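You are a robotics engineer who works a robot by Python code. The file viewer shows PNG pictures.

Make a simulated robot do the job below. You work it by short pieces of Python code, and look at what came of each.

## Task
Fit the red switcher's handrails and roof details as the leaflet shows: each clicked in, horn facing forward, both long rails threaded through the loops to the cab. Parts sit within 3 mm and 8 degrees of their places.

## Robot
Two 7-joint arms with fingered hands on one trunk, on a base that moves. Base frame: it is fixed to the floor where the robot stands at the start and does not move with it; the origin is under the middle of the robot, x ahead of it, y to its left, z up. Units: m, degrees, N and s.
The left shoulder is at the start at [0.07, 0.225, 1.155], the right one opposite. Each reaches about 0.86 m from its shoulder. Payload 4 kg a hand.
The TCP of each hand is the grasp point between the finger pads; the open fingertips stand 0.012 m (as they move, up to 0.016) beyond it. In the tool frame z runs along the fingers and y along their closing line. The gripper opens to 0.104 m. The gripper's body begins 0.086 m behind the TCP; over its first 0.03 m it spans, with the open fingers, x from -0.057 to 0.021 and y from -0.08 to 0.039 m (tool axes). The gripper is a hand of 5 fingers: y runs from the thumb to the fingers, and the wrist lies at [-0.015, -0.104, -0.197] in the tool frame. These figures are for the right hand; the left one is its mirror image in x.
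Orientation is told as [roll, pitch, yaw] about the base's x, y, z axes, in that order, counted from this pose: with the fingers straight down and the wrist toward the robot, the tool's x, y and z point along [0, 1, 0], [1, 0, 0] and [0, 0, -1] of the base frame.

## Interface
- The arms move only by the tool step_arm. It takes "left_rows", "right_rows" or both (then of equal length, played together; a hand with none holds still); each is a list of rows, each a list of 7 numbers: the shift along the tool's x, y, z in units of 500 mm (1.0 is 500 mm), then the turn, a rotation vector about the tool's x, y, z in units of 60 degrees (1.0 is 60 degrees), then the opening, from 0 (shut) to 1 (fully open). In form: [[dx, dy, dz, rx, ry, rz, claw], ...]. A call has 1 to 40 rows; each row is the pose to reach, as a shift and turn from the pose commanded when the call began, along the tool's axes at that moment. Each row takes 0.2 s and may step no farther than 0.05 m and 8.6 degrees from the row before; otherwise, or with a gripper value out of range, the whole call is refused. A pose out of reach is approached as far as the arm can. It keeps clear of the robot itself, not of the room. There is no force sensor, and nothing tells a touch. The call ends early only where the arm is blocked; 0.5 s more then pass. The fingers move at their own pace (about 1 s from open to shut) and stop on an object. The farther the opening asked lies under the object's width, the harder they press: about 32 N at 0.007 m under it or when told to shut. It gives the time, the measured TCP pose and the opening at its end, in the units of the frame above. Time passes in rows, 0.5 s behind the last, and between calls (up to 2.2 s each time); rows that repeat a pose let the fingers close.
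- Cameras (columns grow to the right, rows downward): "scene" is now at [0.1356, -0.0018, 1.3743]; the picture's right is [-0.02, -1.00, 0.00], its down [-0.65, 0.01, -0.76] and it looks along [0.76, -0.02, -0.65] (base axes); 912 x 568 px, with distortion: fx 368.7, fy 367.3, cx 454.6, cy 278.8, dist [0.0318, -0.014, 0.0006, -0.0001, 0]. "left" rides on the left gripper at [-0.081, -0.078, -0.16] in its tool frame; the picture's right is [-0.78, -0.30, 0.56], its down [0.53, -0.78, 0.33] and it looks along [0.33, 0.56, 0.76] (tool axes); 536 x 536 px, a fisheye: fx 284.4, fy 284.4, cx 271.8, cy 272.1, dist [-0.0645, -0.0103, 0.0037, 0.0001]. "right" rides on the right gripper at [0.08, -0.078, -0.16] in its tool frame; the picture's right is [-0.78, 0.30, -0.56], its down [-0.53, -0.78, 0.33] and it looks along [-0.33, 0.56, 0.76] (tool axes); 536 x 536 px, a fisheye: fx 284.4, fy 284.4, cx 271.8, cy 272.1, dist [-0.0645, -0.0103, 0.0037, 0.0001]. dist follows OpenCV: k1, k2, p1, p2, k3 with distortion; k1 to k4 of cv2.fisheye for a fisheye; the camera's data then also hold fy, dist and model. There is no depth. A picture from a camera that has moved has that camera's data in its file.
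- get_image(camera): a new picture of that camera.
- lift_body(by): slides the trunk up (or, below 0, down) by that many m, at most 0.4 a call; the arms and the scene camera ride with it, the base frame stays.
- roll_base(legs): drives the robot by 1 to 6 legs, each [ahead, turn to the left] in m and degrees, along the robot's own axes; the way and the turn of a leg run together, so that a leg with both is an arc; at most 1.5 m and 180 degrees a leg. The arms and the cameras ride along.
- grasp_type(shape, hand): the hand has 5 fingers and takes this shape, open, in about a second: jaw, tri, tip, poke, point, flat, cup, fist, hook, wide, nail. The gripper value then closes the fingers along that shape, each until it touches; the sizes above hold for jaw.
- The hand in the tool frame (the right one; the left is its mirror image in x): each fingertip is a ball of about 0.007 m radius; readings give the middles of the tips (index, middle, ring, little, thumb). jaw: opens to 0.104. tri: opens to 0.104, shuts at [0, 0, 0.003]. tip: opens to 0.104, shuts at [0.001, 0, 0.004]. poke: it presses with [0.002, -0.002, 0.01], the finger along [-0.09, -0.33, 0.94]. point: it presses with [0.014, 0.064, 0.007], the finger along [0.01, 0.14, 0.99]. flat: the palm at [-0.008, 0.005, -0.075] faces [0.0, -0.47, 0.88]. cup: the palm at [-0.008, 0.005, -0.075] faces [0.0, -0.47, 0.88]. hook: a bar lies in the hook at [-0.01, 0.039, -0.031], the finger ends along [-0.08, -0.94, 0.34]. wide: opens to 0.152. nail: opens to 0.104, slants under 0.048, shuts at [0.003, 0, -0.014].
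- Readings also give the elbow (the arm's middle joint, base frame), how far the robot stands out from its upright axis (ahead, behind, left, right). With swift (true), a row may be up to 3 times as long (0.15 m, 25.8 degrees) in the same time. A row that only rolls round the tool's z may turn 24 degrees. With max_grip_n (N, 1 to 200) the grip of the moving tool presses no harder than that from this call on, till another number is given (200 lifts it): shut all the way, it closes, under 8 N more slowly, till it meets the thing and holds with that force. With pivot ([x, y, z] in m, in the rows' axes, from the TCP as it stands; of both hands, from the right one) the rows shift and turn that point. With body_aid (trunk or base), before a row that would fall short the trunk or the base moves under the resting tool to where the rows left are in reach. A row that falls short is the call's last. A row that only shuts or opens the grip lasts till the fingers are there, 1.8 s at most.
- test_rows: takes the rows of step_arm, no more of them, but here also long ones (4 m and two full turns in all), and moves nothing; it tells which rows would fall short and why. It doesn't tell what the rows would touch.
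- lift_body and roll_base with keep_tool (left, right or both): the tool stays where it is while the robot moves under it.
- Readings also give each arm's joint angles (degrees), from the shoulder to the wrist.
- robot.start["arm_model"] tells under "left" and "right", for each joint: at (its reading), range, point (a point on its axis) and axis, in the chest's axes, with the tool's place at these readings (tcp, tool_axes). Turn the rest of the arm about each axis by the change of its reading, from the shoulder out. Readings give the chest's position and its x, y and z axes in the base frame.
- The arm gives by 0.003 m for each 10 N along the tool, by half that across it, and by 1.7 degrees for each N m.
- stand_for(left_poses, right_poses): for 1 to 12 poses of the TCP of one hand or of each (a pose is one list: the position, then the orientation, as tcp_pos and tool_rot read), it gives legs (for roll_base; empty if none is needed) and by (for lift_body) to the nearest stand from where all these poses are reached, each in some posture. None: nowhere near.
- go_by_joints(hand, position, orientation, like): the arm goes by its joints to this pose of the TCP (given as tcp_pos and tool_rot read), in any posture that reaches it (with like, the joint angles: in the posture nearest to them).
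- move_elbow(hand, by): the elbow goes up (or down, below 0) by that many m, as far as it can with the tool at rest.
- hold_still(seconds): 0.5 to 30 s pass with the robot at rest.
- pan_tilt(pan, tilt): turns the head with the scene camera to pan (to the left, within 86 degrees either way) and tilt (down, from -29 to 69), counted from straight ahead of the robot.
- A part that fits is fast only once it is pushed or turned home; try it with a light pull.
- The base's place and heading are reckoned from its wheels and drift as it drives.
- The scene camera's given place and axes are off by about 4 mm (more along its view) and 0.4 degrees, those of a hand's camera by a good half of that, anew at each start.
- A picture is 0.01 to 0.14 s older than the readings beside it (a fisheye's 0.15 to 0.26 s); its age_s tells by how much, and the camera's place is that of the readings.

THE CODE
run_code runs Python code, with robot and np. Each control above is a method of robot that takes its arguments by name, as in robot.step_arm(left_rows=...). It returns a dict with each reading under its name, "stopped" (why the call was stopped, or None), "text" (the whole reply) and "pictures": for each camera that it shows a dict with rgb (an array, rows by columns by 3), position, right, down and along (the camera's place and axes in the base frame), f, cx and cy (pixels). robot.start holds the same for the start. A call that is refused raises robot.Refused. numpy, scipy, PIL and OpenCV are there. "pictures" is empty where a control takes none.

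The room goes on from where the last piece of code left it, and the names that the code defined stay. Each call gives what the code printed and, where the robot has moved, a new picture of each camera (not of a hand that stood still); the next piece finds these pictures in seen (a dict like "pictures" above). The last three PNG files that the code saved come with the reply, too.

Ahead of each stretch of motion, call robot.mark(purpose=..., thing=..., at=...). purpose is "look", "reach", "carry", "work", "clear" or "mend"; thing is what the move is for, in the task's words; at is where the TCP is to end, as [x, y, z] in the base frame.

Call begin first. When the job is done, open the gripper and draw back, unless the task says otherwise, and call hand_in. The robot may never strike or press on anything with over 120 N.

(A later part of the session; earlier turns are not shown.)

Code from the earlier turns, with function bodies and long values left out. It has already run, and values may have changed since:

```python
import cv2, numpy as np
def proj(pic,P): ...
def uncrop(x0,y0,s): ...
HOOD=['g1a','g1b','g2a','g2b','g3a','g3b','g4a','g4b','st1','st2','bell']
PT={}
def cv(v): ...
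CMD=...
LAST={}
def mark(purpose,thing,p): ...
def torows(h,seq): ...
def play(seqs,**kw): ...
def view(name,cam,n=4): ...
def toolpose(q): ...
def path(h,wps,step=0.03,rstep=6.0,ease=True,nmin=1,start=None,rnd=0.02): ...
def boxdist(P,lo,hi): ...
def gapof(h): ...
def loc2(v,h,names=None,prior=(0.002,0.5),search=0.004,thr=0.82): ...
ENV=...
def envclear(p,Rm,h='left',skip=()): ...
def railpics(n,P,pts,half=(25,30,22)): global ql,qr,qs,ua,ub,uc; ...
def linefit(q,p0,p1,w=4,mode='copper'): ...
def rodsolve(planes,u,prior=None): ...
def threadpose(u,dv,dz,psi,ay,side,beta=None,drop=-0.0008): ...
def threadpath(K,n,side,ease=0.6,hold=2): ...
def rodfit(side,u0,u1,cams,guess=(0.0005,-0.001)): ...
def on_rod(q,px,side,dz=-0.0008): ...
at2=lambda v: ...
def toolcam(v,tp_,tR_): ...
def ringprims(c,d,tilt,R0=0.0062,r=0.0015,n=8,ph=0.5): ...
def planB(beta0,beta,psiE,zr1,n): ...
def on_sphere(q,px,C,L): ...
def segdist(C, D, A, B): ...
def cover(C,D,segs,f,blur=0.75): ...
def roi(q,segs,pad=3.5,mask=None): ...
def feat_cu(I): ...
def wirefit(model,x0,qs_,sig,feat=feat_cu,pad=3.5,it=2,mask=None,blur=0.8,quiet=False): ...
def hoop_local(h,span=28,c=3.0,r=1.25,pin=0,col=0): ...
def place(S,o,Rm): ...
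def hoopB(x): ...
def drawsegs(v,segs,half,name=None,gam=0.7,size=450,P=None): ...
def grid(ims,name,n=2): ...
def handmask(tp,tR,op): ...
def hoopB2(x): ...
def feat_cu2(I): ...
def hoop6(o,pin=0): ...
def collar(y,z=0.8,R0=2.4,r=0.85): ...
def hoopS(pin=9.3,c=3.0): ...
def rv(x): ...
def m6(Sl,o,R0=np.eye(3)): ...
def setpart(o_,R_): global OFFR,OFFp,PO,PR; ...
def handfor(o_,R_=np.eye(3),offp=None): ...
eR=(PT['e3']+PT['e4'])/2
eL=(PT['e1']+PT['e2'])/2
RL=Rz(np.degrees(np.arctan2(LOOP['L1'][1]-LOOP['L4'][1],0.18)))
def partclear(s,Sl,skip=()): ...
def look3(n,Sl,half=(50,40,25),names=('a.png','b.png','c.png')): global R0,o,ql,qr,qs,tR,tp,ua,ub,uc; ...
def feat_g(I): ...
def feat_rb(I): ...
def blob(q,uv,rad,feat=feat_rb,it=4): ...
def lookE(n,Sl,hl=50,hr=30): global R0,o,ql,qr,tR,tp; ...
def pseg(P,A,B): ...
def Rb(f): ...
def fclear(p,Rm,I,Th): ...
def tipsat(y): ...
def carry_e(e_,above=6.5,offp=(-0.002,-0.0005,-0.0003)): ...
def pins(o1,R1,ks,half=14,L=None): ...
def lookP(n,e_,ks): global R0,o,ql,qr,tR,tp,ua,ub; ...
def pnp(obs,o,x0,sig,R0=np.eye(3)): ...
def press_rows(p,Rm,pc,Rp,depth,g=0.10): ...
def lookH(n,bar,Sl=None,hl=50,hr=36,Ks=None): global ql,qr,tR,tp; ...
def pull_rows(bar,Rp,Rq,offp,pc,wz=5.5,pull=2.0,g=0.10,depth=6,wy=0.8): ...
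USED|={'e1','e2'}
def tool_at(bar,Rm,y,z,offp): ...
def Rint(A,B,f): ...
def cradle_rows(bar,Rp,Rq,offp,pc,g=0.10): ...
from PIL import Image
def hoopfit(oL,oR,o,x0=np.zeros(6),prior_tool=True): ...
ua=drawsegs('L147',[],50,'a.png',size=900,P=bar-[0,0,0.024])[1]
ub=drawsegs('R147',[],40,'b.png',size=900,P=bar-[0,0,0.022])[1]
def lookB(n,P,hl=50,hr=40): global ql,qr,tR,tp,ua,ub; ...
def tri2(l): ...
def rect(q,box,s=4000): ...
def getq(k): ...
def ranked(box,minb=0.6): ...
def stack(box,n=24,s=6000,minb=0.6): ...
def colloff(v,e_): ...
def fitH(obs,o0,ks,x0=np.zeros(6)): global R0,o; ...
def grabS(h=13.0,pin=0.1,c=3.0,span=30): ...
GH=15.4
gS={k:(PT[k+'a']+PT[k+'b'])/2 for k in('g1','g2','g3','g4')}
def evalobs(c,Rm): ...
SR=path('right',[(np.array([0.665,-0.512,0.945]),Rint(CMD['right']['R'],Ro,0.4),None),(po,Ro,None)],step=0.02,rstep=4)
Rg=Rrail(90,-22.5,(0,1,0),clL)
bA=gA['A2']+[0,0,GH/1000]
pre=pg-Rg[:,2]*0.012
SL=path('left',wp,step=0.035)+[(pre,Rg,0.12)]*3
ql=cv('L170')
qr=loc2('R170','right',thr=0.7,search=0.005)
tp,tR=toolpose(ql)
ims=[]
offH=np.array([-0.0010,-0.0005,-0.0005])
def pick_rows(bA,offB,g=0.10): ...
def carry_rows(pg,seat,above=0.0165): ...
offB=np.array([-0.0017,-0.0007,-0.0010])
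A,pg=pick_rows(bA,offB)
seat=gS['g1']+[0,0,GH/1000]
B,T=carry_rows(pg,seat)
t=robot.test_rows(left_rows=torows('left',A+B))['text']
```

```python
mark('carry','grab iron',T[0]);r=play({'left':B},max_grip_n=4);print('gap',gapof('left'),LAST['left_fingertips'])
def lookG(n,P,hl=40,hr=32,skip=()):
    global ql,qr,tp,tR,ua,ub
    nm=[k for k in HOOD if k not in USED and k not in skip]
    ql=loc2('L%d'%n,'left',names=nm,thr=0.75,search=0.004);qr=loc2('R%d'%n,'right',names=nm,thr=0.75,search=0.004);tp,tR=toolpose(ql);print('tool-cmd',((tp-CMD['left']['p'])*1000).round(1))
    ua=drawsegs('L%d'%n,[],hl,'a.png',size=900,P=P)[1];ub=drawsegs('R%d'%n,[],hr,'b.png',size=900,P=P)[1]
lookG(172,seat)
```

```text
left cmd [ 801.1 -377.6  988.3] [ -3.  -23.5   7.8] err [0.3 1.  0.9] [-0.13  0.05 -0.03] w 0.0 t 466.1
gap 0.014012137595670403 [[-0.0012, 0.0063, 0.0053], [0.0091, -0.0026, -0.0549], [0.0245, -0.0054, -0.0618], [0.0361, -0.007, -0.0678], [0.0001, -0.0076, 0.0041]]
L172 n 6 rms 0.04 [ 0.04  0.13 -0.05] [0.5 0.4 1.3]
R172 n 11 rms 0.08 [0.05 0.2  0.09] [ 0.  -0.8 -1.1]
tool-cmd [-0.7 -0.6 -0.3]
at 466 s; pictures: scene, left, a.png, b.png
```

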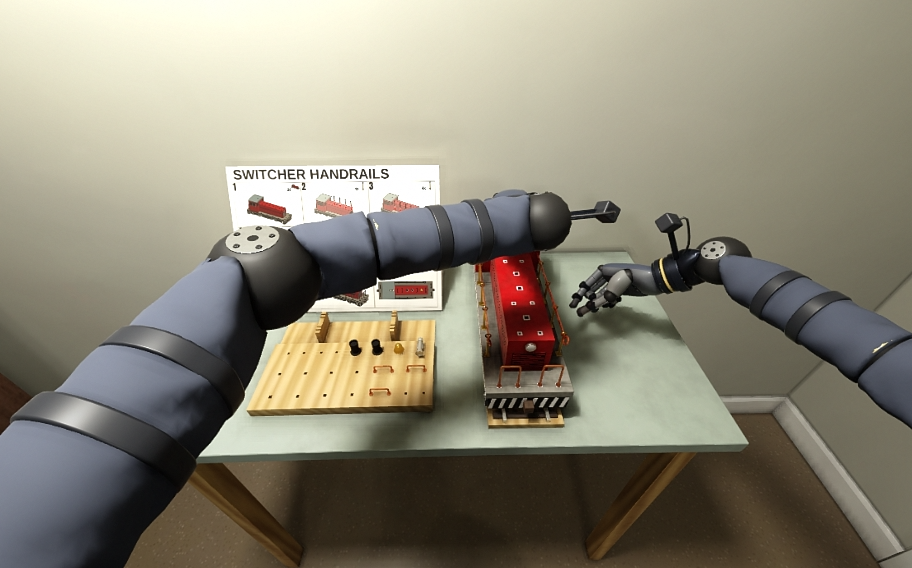

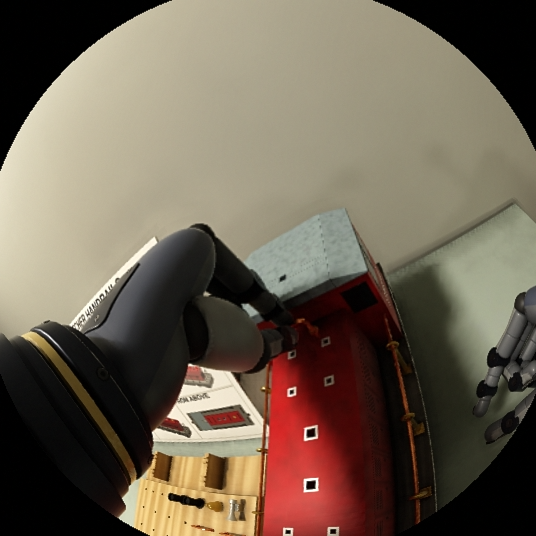

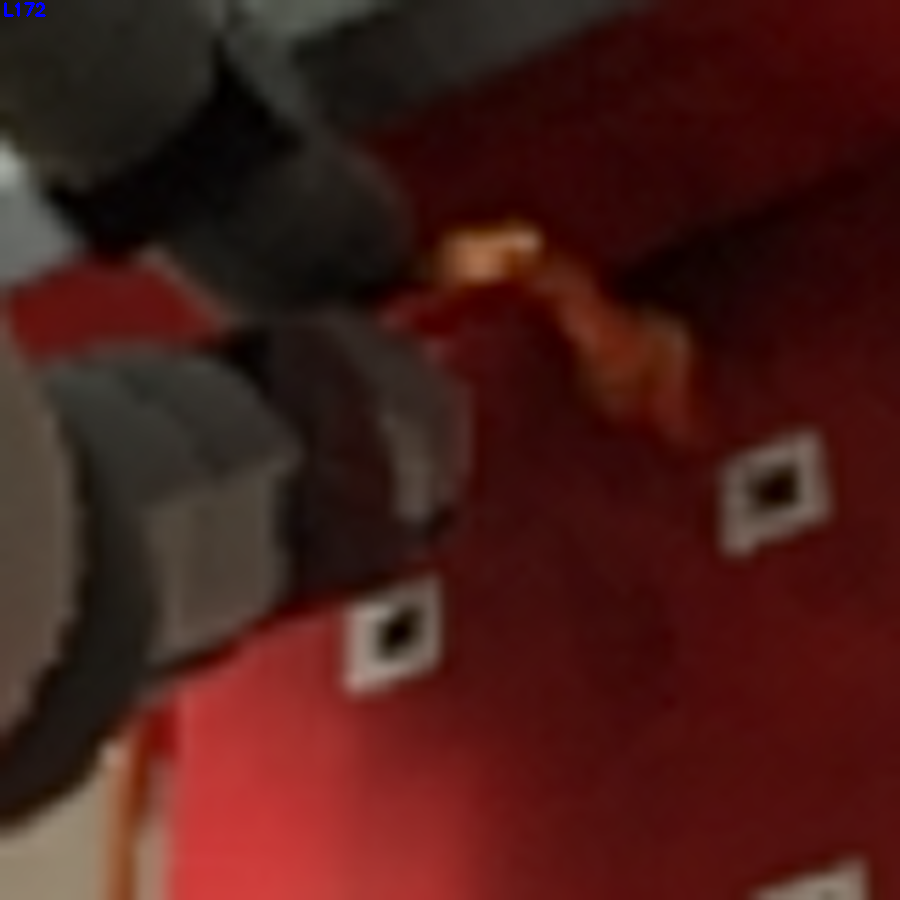

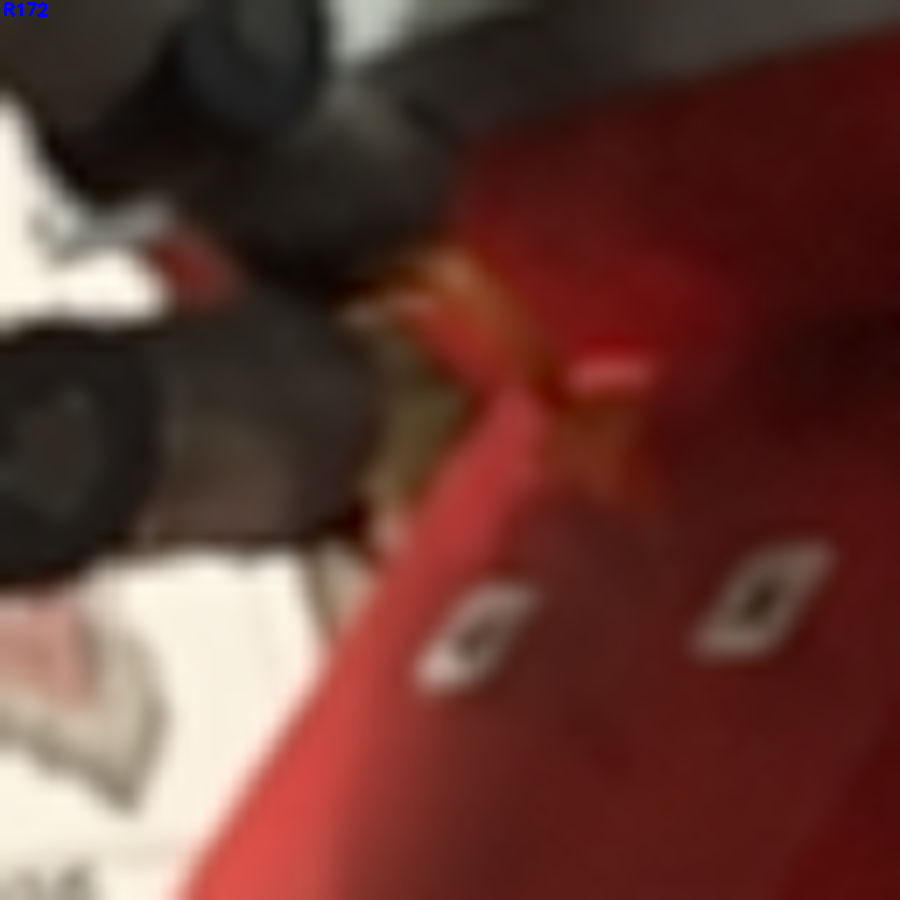

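```python
def enh(v,segs,half,P,size=900,name=None):
    q=dict(cv(v));I=q['f32'].astype(float);c=proj(q,P)[0].astype(int);sl=np.s_[max(c[1]-half,0):c[1]+half,max(c[0]-half,0):c[0]+half]
    F=np.log((I[...,1]+4)/(I[...,2]+4));L=(I/255)**0.5*255;F=np.clip((F-np.percentile(F[sl],35))/(np.percentile(F[sl],99.3)-np.percentile(F[sl],35)),0,1)
    J=L*0.7;J[...,1]+=F*150;J[...,0]+=F*70;q['f32']=np.clip(J,0,255).astype(np.float32)
    return drawsegs(q,segs,half,name,gam=1,size=size,P=P)
q1=cv('L171');tp1,tR1=toolpose(q1)
PO=tR1.T@(bA-tp1);PR=tR1.T@RL;o=tp+tR@PO;R0=tR@PR;print(PO*1000)
PL=8.0
pins(o,R0,['g1a','g1b'],half=15,L=GH+PL)
sg=place(grabS(GH,PL),o,R0)
a1=enh('L172',[],30,o-[0,0,0.012],700);a2=enh('L172',sg,30,o-[0,0,0.012],700);b1=enh('R172',[],26,o-[0,0,0.012],700);b2=enh('R172',sg,26,o-[0,0,0.012],700)
Image.fromarray(np.vstack([np.hstack([a1[0],a2[0]]),np.hstack([b1[0],b2[0]])])).save('a.png')
```

```text
[-0.1292  1.1792  5.1662]
g1a [-0.1   0.39  9.11] g1b [-0.08  0.39  9.32] rot [-0.41 -0.15 -0.09]
at 466 s; pictures: a.png
```

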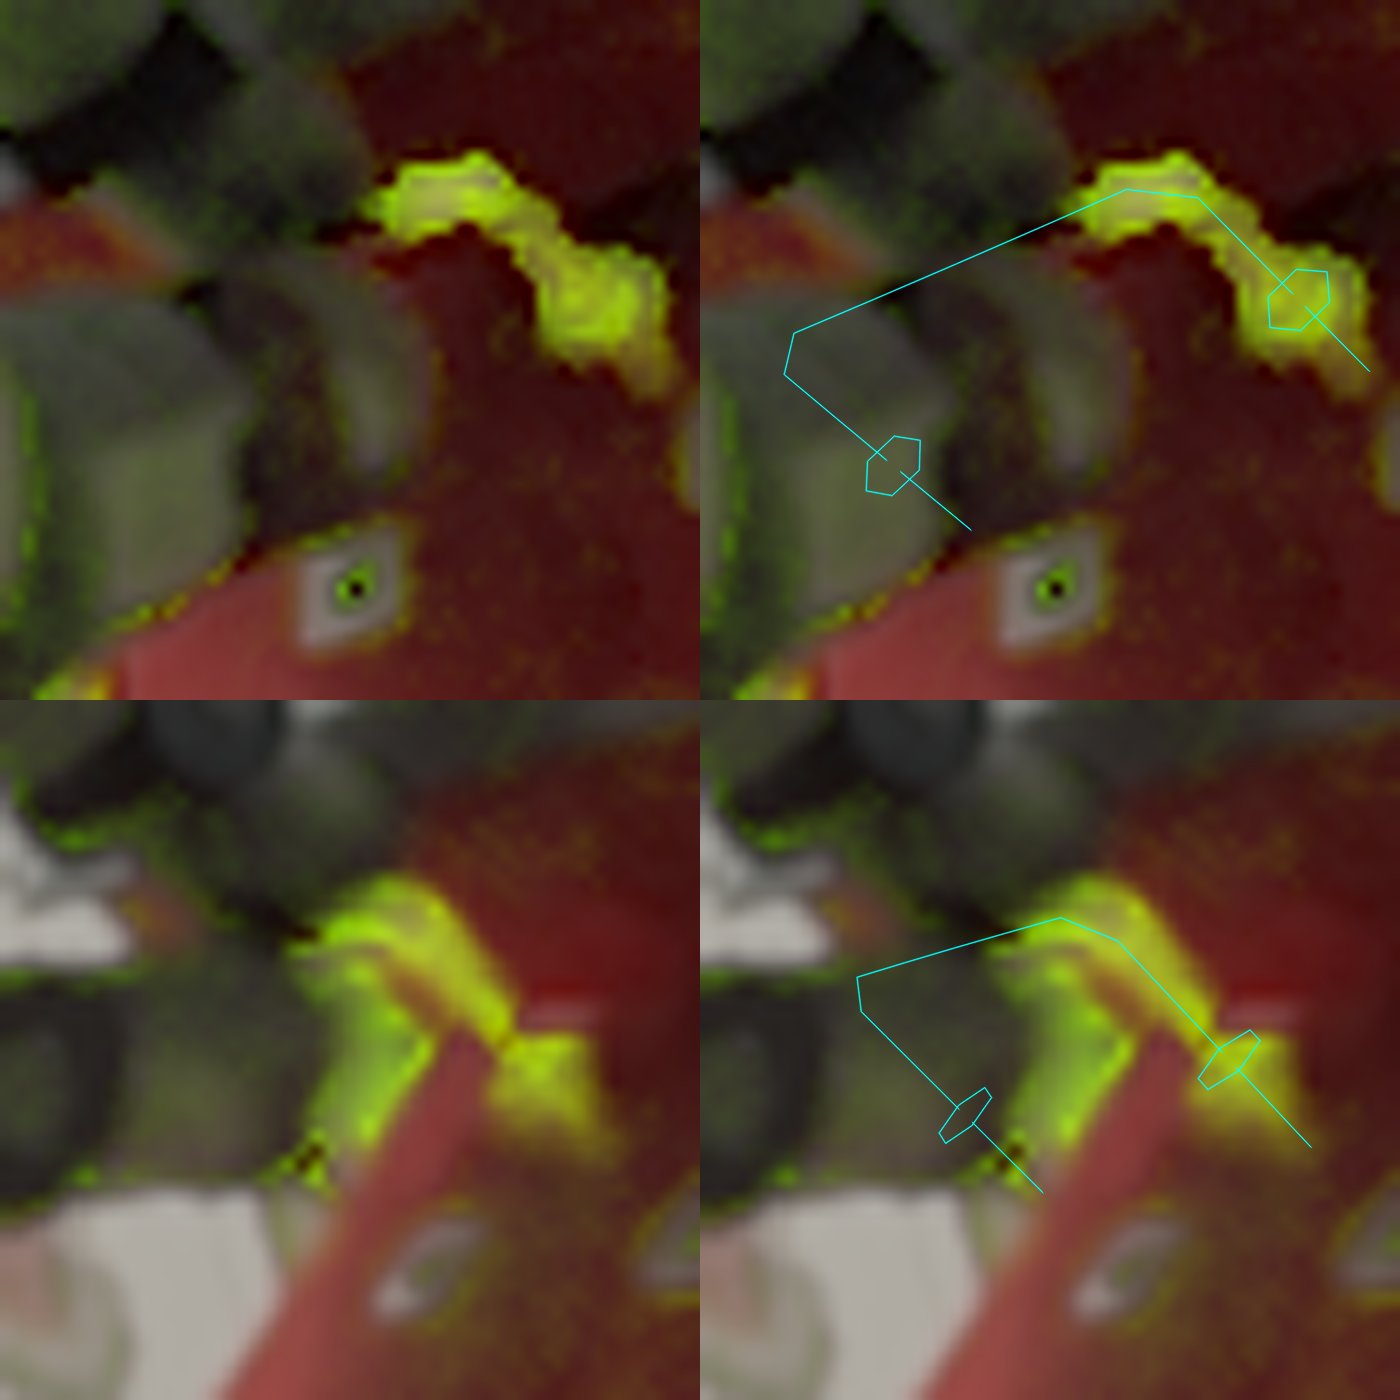

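```python
def win(v,x0,y0,n,size=700,gam=0.5,segs=()):
    q=cv(v);s=size/n;I=q['f32'][y0:y0+n,x0:x0+n];I=I/np.percentile(I,99.5)
    im=cv2.resize((255*np.clip(I,0,1)**gam).astype(np.uint8),(size,size),interpolation=cv2.INTER_CUBIC)
    for A_,B_,r_ in segs:
        uv=(proj(q,np.linspace(A_,B_,5))-[x0,y0]+.5)*s-.5;cv2.polylines(im,[np.round(uv*16).astype(np.int32)],False,(0,255,255),1,cv2.LINE_AA,4)
    return im,uncrop(x0,y0,s)
c=proj(qr,o-[0,0,0.013])[0].astype(int)
i1,u1=win('L171',290,308,36);i2,u2=win('L172',290,308,36);i3,u3=win('R172',c[0]-20,c[1]-20,40);i4,_=win('R172',c[0]-20,c[1]-20,40,segs=sg)
Image.fromarray(np.vstack([np.hstack([i1,i2]),np.hstack([i3,i4])])).save('a.png')
```

```text
at 466 s; pictures: a.png
```

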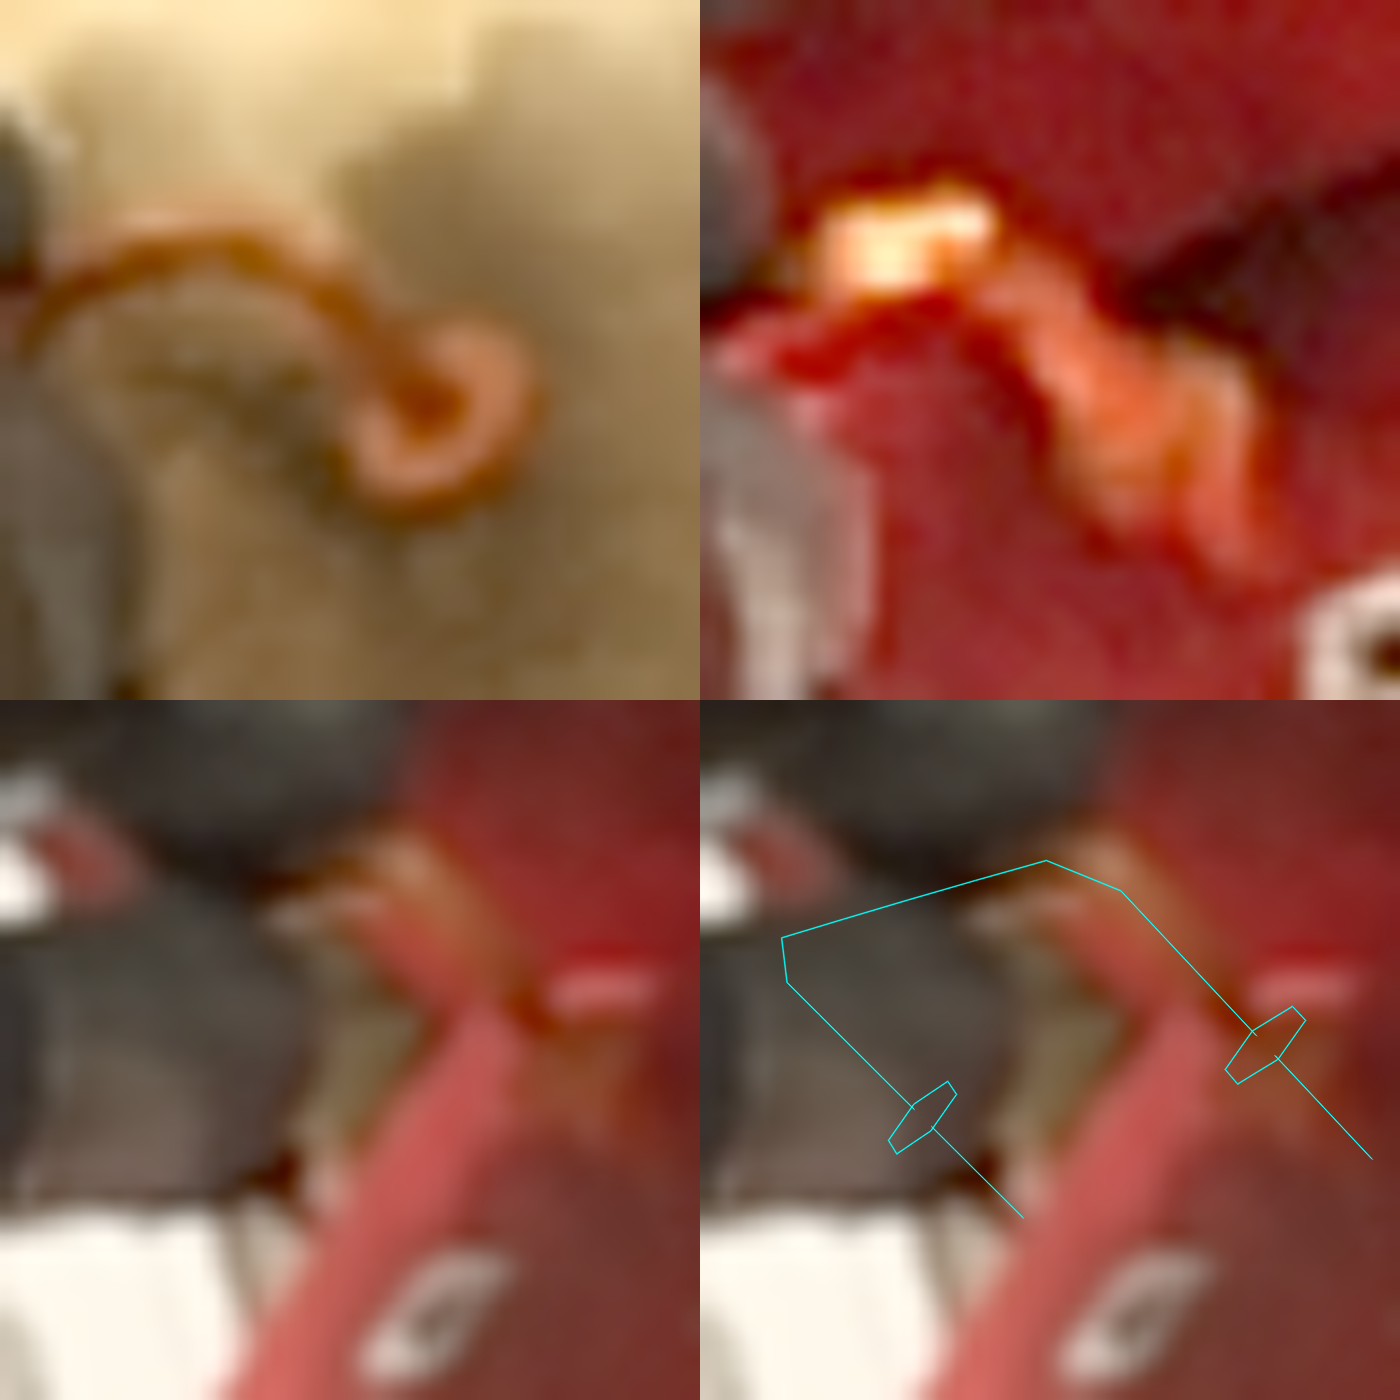

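```python
PL=6.0
p1=CMD['left']['p']+[0.0001,-0.0002,-0.0078]
mark('carry','grab iron',p1);p0=CMD['left']['p'].copy()
r=play({'left':[((p0+p1)/2,Rg,0)]+[(p1,Rg,0)]*4},max_grip_n=4);print('gap',gapof('left'),LAST['left_fingertips'])
def lookW(n,seat,ks,nl=56,nr=44):
    global ql,qr,tp,tR,ua,ub,o,R0
    nm=[k for k in HOOD if k not in USED and k not in ks]
    ql=loc2('L%d'%n,'left',names=nm,thr=0.75,search=0.004);qr=loc2('R%d'%n,'right',names=nm,thr=0.75,search=0.004);tp,tR=toolpose(ql);print('tool-cmd',((tp-CMD['left']['p'])*1000).round(1))
    o=tp+tR@PO;R0=tR@PR;pins(o,R0,ks,half=15,L=GH+PL);sg=place(grabS(GH,PL),o,R0)
    sg+=[(PT[k]+d,PT[k]-d,0) for k in ks for d in(np.array([0.002,0,0]),np.array([0,0.002,0]))]
    P=seat-[0,0,0.006];c=proj(ql,P)[0].astype(int)-nl//2;d=proj(qr,P)[0].astype(int)-nr//2
    i1,ua=win('L%d'%n,*c,nl,800);i2,_=win('L%d'%n,*c,nl,800,segs=sg);i3,ub=win('R%d'%n,*d,nr,800);i4,_=win('R%d'%n,*d,nr,800,segs=sg)
    Image.fromarray(np.hstack([i1,i2])).save('a.png');Image.fromarray(np.hstack([i3,i4])).save('b.png')
lookW(173,seat,['g1a','g1b'])
```

```text
left cmd [ 801.2 -377.8  980.5] [ -3.  -23.5   7.8] err [0.  1.3 0.2] [-0.13  0.05 -0.03] w 0.0 t 467.1
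gap 0.014012137595670403 [[-0.0012, 0.0063, 0.0053], [0.0091, -0.0026, -0.0549], [0.0245, -0.0054, -0.0618], [0.0361, -0.007, -0.0678], [0.0001, -0.0076, 0.0041]]
L173 n 4 rms 0.05 [ 0.05  0.05 -0.03] [0.8 0.3 0.3]
R173 n 9 rms 0.06 [0.09 0.1  0.13] [ 0.2 -1.2 -1.8]
tool-cmd [-0.4 -0.7 -0.4]
g1a [0.3  0.05 3.23] g1b [0.37 0.05 3.43] rot [-0.38 -0.11  0.  ]
at 467 s; pictures: scene, left, a.png, b.png
```

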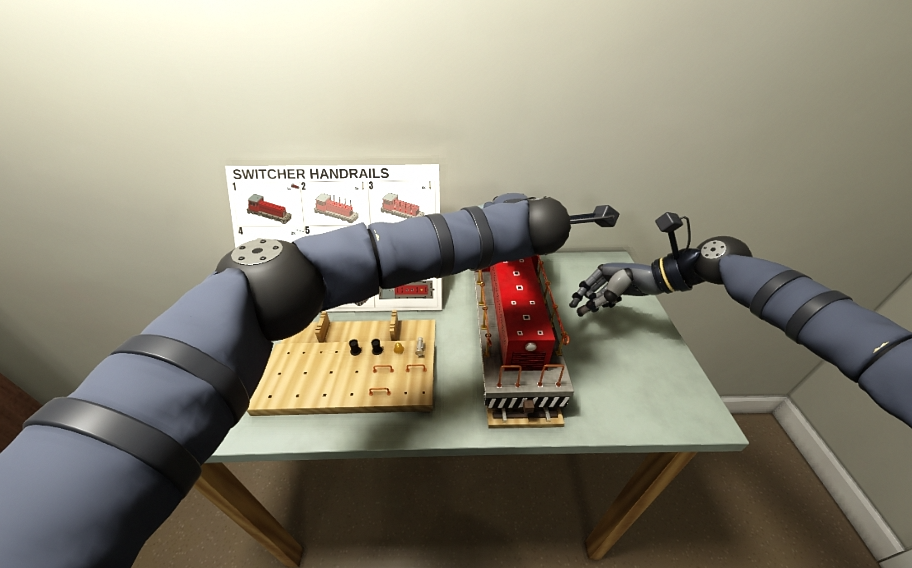

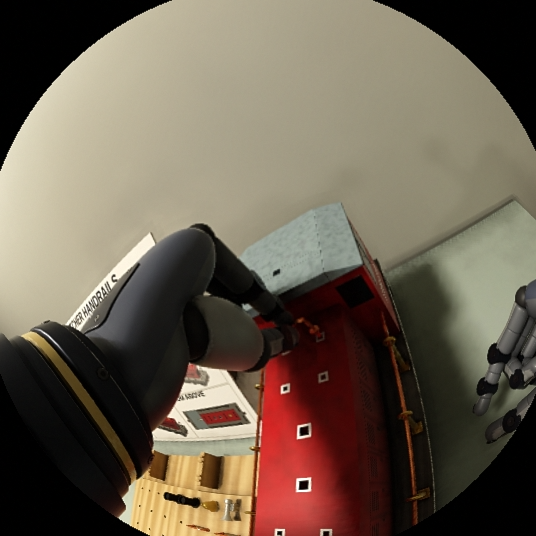

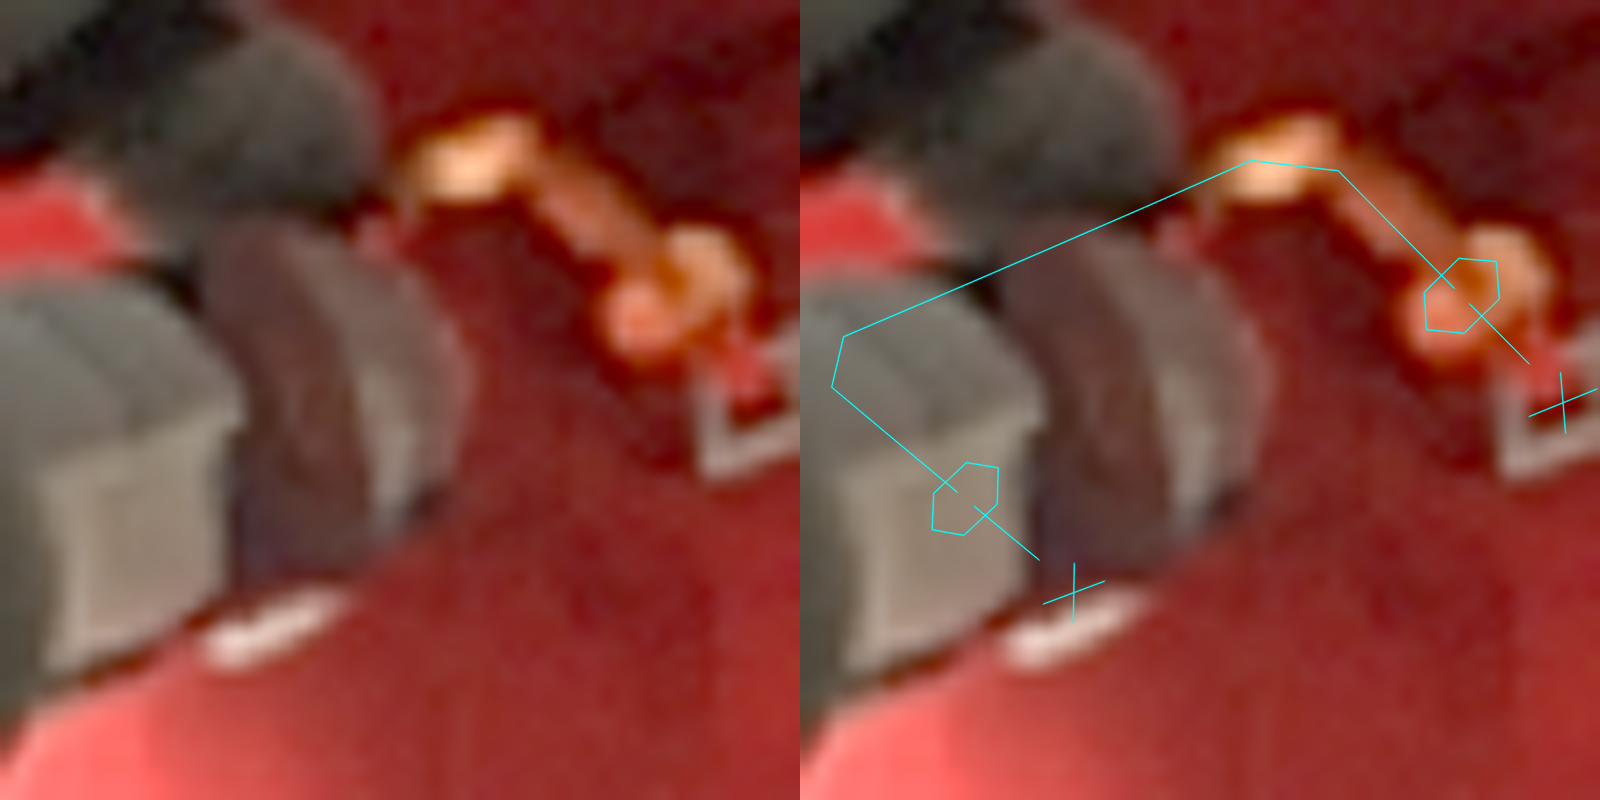

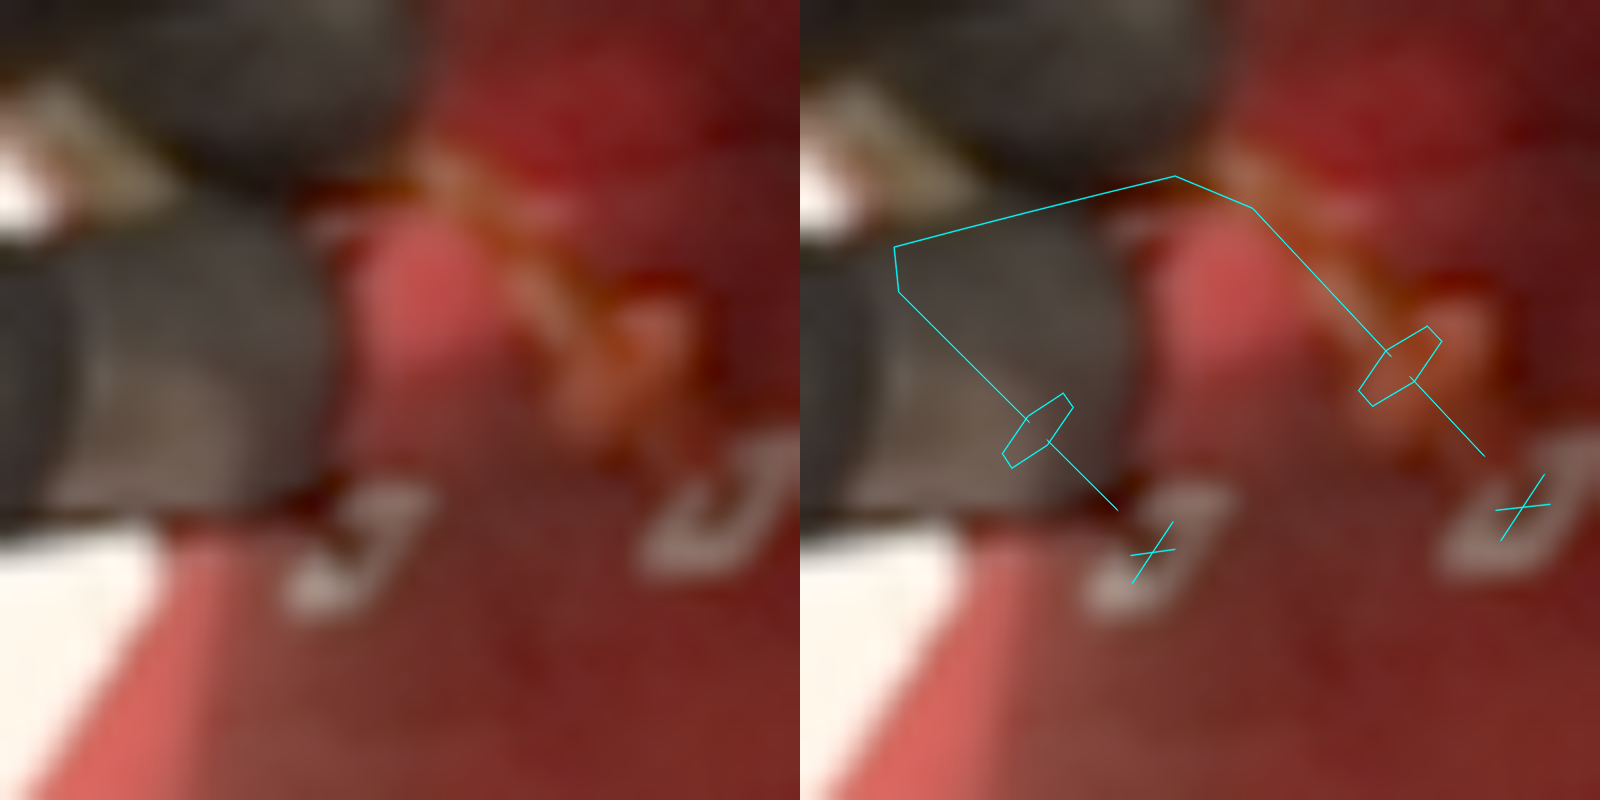

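```python
p0=CMD['left']['p'].copy();p1=p0+[-0.0006,0.0002,0]
mark('carry','grab iron',p1-[0,0,0.007])
r=play({'left':[(p1-[0,0,z/1000],Rg,0) for z in(0.5,1.5,3,5,7,7,7)]},max_grip_n=4);print('gap',gapof('left'),LAST['left_fingertips'])
lookW(174,seat,['g1a','g1b'])
```

```text
left cmd [ 800.6 -377.6  973.5] [ -3.  -23.5   7.8] err [-0.1 -0.8 -0. ] [-0.29 -0.08 -0.11] w 0.0 t 468.6
gap 0.014012137595670403 [[-0.0012, 0.0063, 0.0053], [0.0091, -0.0026, -0.0549], [0.0245, -0.0054, -0.0618], [0.0361, -0.007, -0.0678], [0.0001, -0.0076, 0.0041]]
L174 n 4 rms 0.04 [0.06 0.13 0.04] [ 0.2 -0.5  0.7]
R174 n 9 rms 0.07 [0.08 0.17 0.14] [ 0.  -1.  -1.3]
tool-cmd [-0.6 -0.9 -0.6]
g1a [-0.45  0.05 -3.95] g1b [-0.44  0.05 -3.74] rot [-0.4  -0.14 -0.09]
at 469 s; pictures: scene, left, a.png, b.png
```

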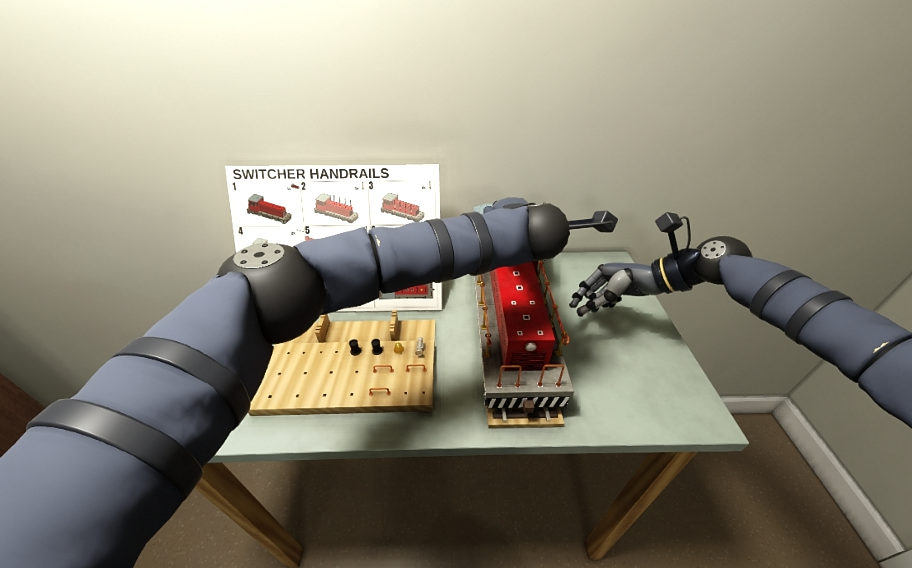

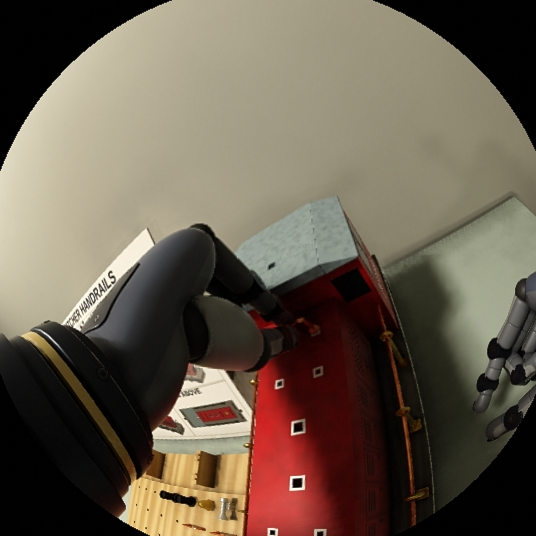

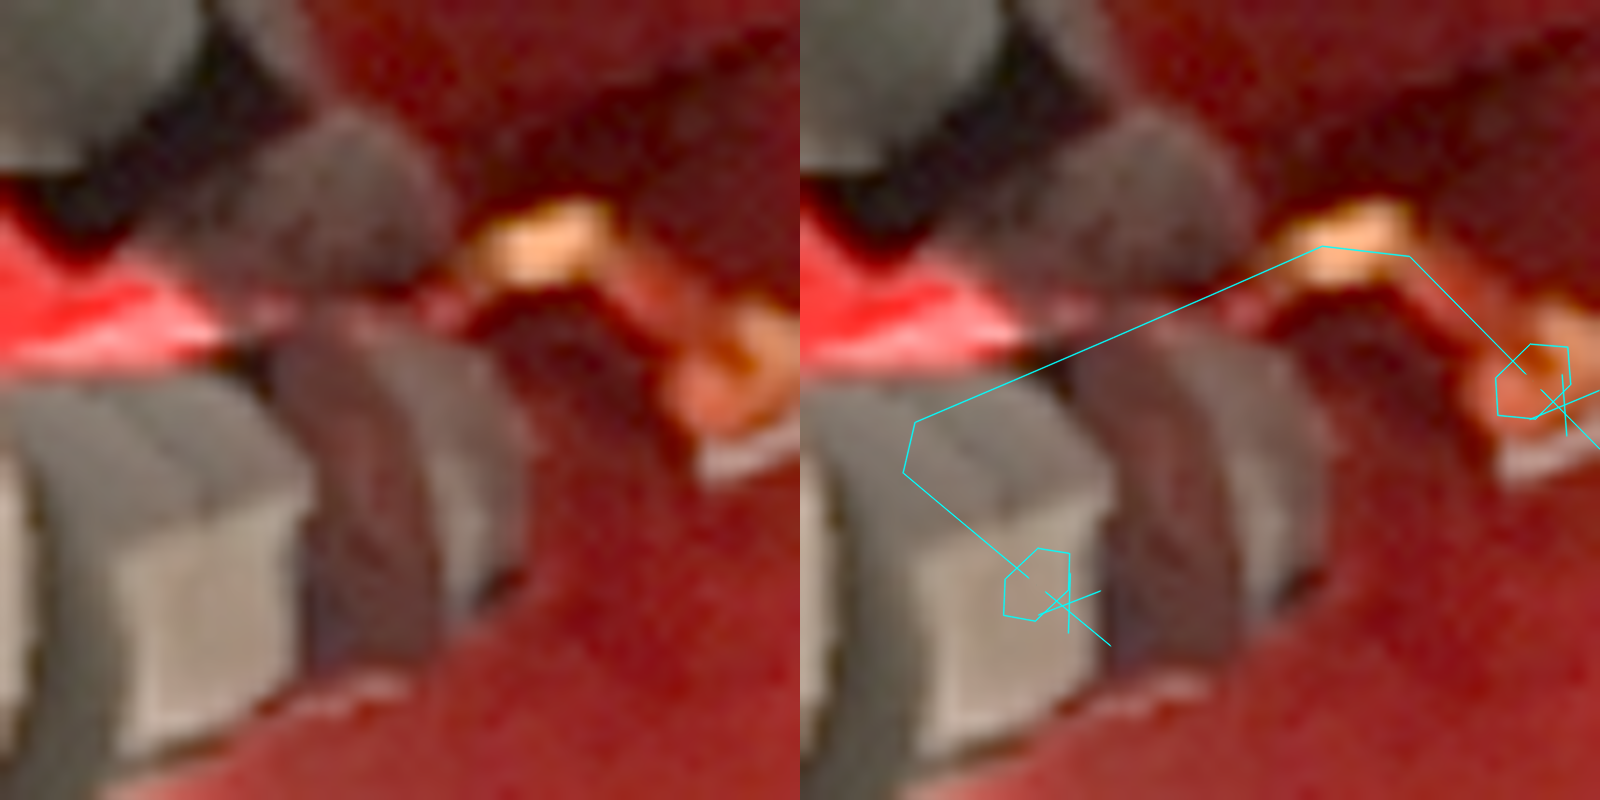

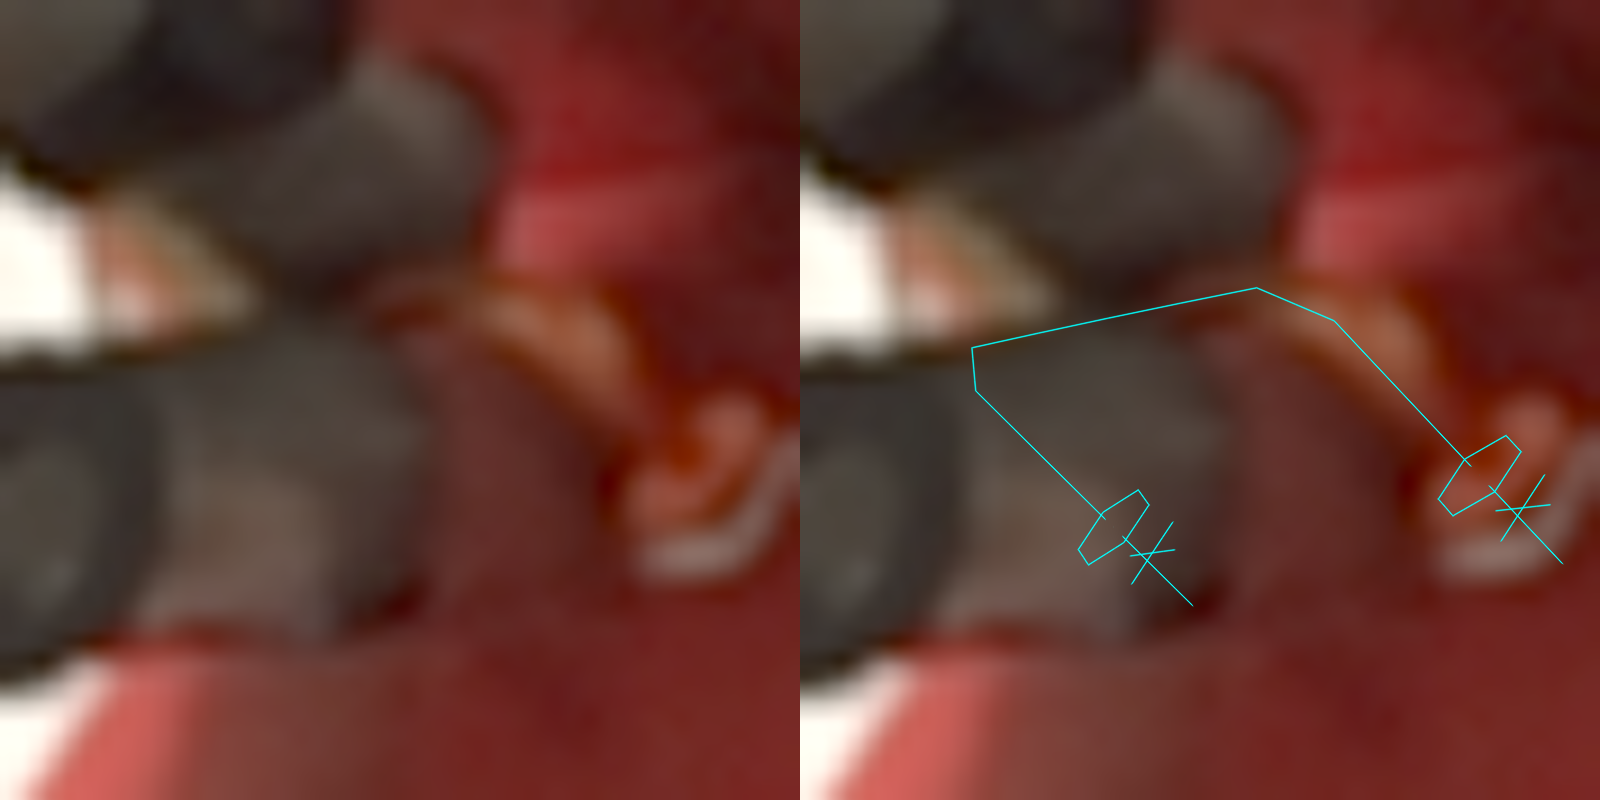

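```python
def pressG(n,seat,ks,off,Rp_,g=0.08,depth=5.2,lift=(-0.006,0.002,0.014),gl=0.10):
    p0=CMD['left']['p'].copy();Rm=CMD['left']['R'].copy()
    pc=tool_at(seat,Rp_,1.2,11.5,off);up=pc-Rp_[:,2]*0.001+[0,0,0.0045];s=-Rp_[0,2]*Rp_[2,2];dep=np.array([0.0021*s,0,-depth/1000])
    S=[(p0,Rm,g),(p0,Rm,g),((p0+up)/2+[-0.0005,0,0],Rint(Rm,Rp_,0.5),g),(up,Rp_,g),(up,Rp_,0),(up,Rp_,0),(pc+[0,0,0.003],Rp_,0),(pc+[0,0,0.001],Rp_,0)]+[(pc+dep*f,Rp_,0) for f in(0.3,0.7,1,1,1)]
    mark('work','grab iron',pc+dep);r=play({'left':S},max_grip_n=4);print('gap',gapof('left'))
    nm=[k for k in HOOD if k not in USED and k not in ks]
    q=loc2('L%d'%n,'left',names=nm,thr=0.75);q2=loc2('R%d'%n,'right',names=nm,thr=0.75);tp_,tR_=toolpose(q);print('tool-cmd',((tp_-CMD['left']['p'])*1000).round(1),'seat in tool',(tR_.T@(seat-tp_)*1000).round(1))
    up=pc+np.array(lift);mark('clear','grab iron',up)
    S=[(pc+dep*0.4,Rp_,0),(pc+[0,0,0.002],Rp_,0),(pc+np.array(lift)*[0.3,0.3,0.6],Rp_,0)]+[(up,Rp_,gl)]*3
    r=play({'left':S});loc2('L%d'%(n+1),'left',names=nm,thr=0.75);loc2('R%d'%(n+1),'right',names=nm,thr=0.75)
    showG(['L%d'%(n-1),'L%d'%n,'L%d'%(n+1),'R%d'%(n-1),'R%d'%n,'R%d'%(n+1)],seat)
def showG(vs,seat,name='a.png',sg=()):
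    ims=[]
    for v in vs:
        nn=60 if v[0]=='L' else 48;c=proj(cv(v),seat-[0,0,0.010])[0].astype(int)-nn//2;im=win(v,*c,nn,600,segs=sg)[0];cv2.putText(im,v,(3,15),0,0.55,(0,255,255),2);ims.append(im)
    Image.fromarray(np.vstack([np.hstack(ims[i:i+3]) for i in range(0,len(ims),3)])).save(name)
Rpg=rv([0,0,0.7])@Rg
pressG(175,seat,['g1a','g1b'],np.array([-0.0006,-0.0007,-0.0005]),Rpg,g=0.07)
```

```text
left cmd [ 799.3 -377.5  971.9] [ -3.  -23.5   8.5] err [-0.7 -0.3  2.9] [-0.19 -0.17 -0.17] w 0.0 t 472.7
gap 0.007653103945458993
L175 n 4 rms 0.08 [ 0.01  0.19 -0.01] [-0.2  0.6  0.3]
R175 n 9 rms 0.07 [0.08 0.25 0.02] [-0.3 -0.7 -0.8]
tool-cmd [-1.9 -0.8  3.8] seat in tool [-0.7  2.  10.9]
left cmd [ 792.5 -375.5  991.1] [ -3.  -23.5   8.5] err [-0.8  0.4  0.1] [-0.01 -0.14 -0.29] w 0.0099 t 474.4
L176 n 6 rms 0.05 [-0.02  0.13  0.12] [ 0.5 -0.   0.5]
R176 n 9 rms 0.07 [ 0.1   0.28 -0.05] [-0.  -1.6 -0.8]
at 474 s; pictures: scene, left, a.png
```

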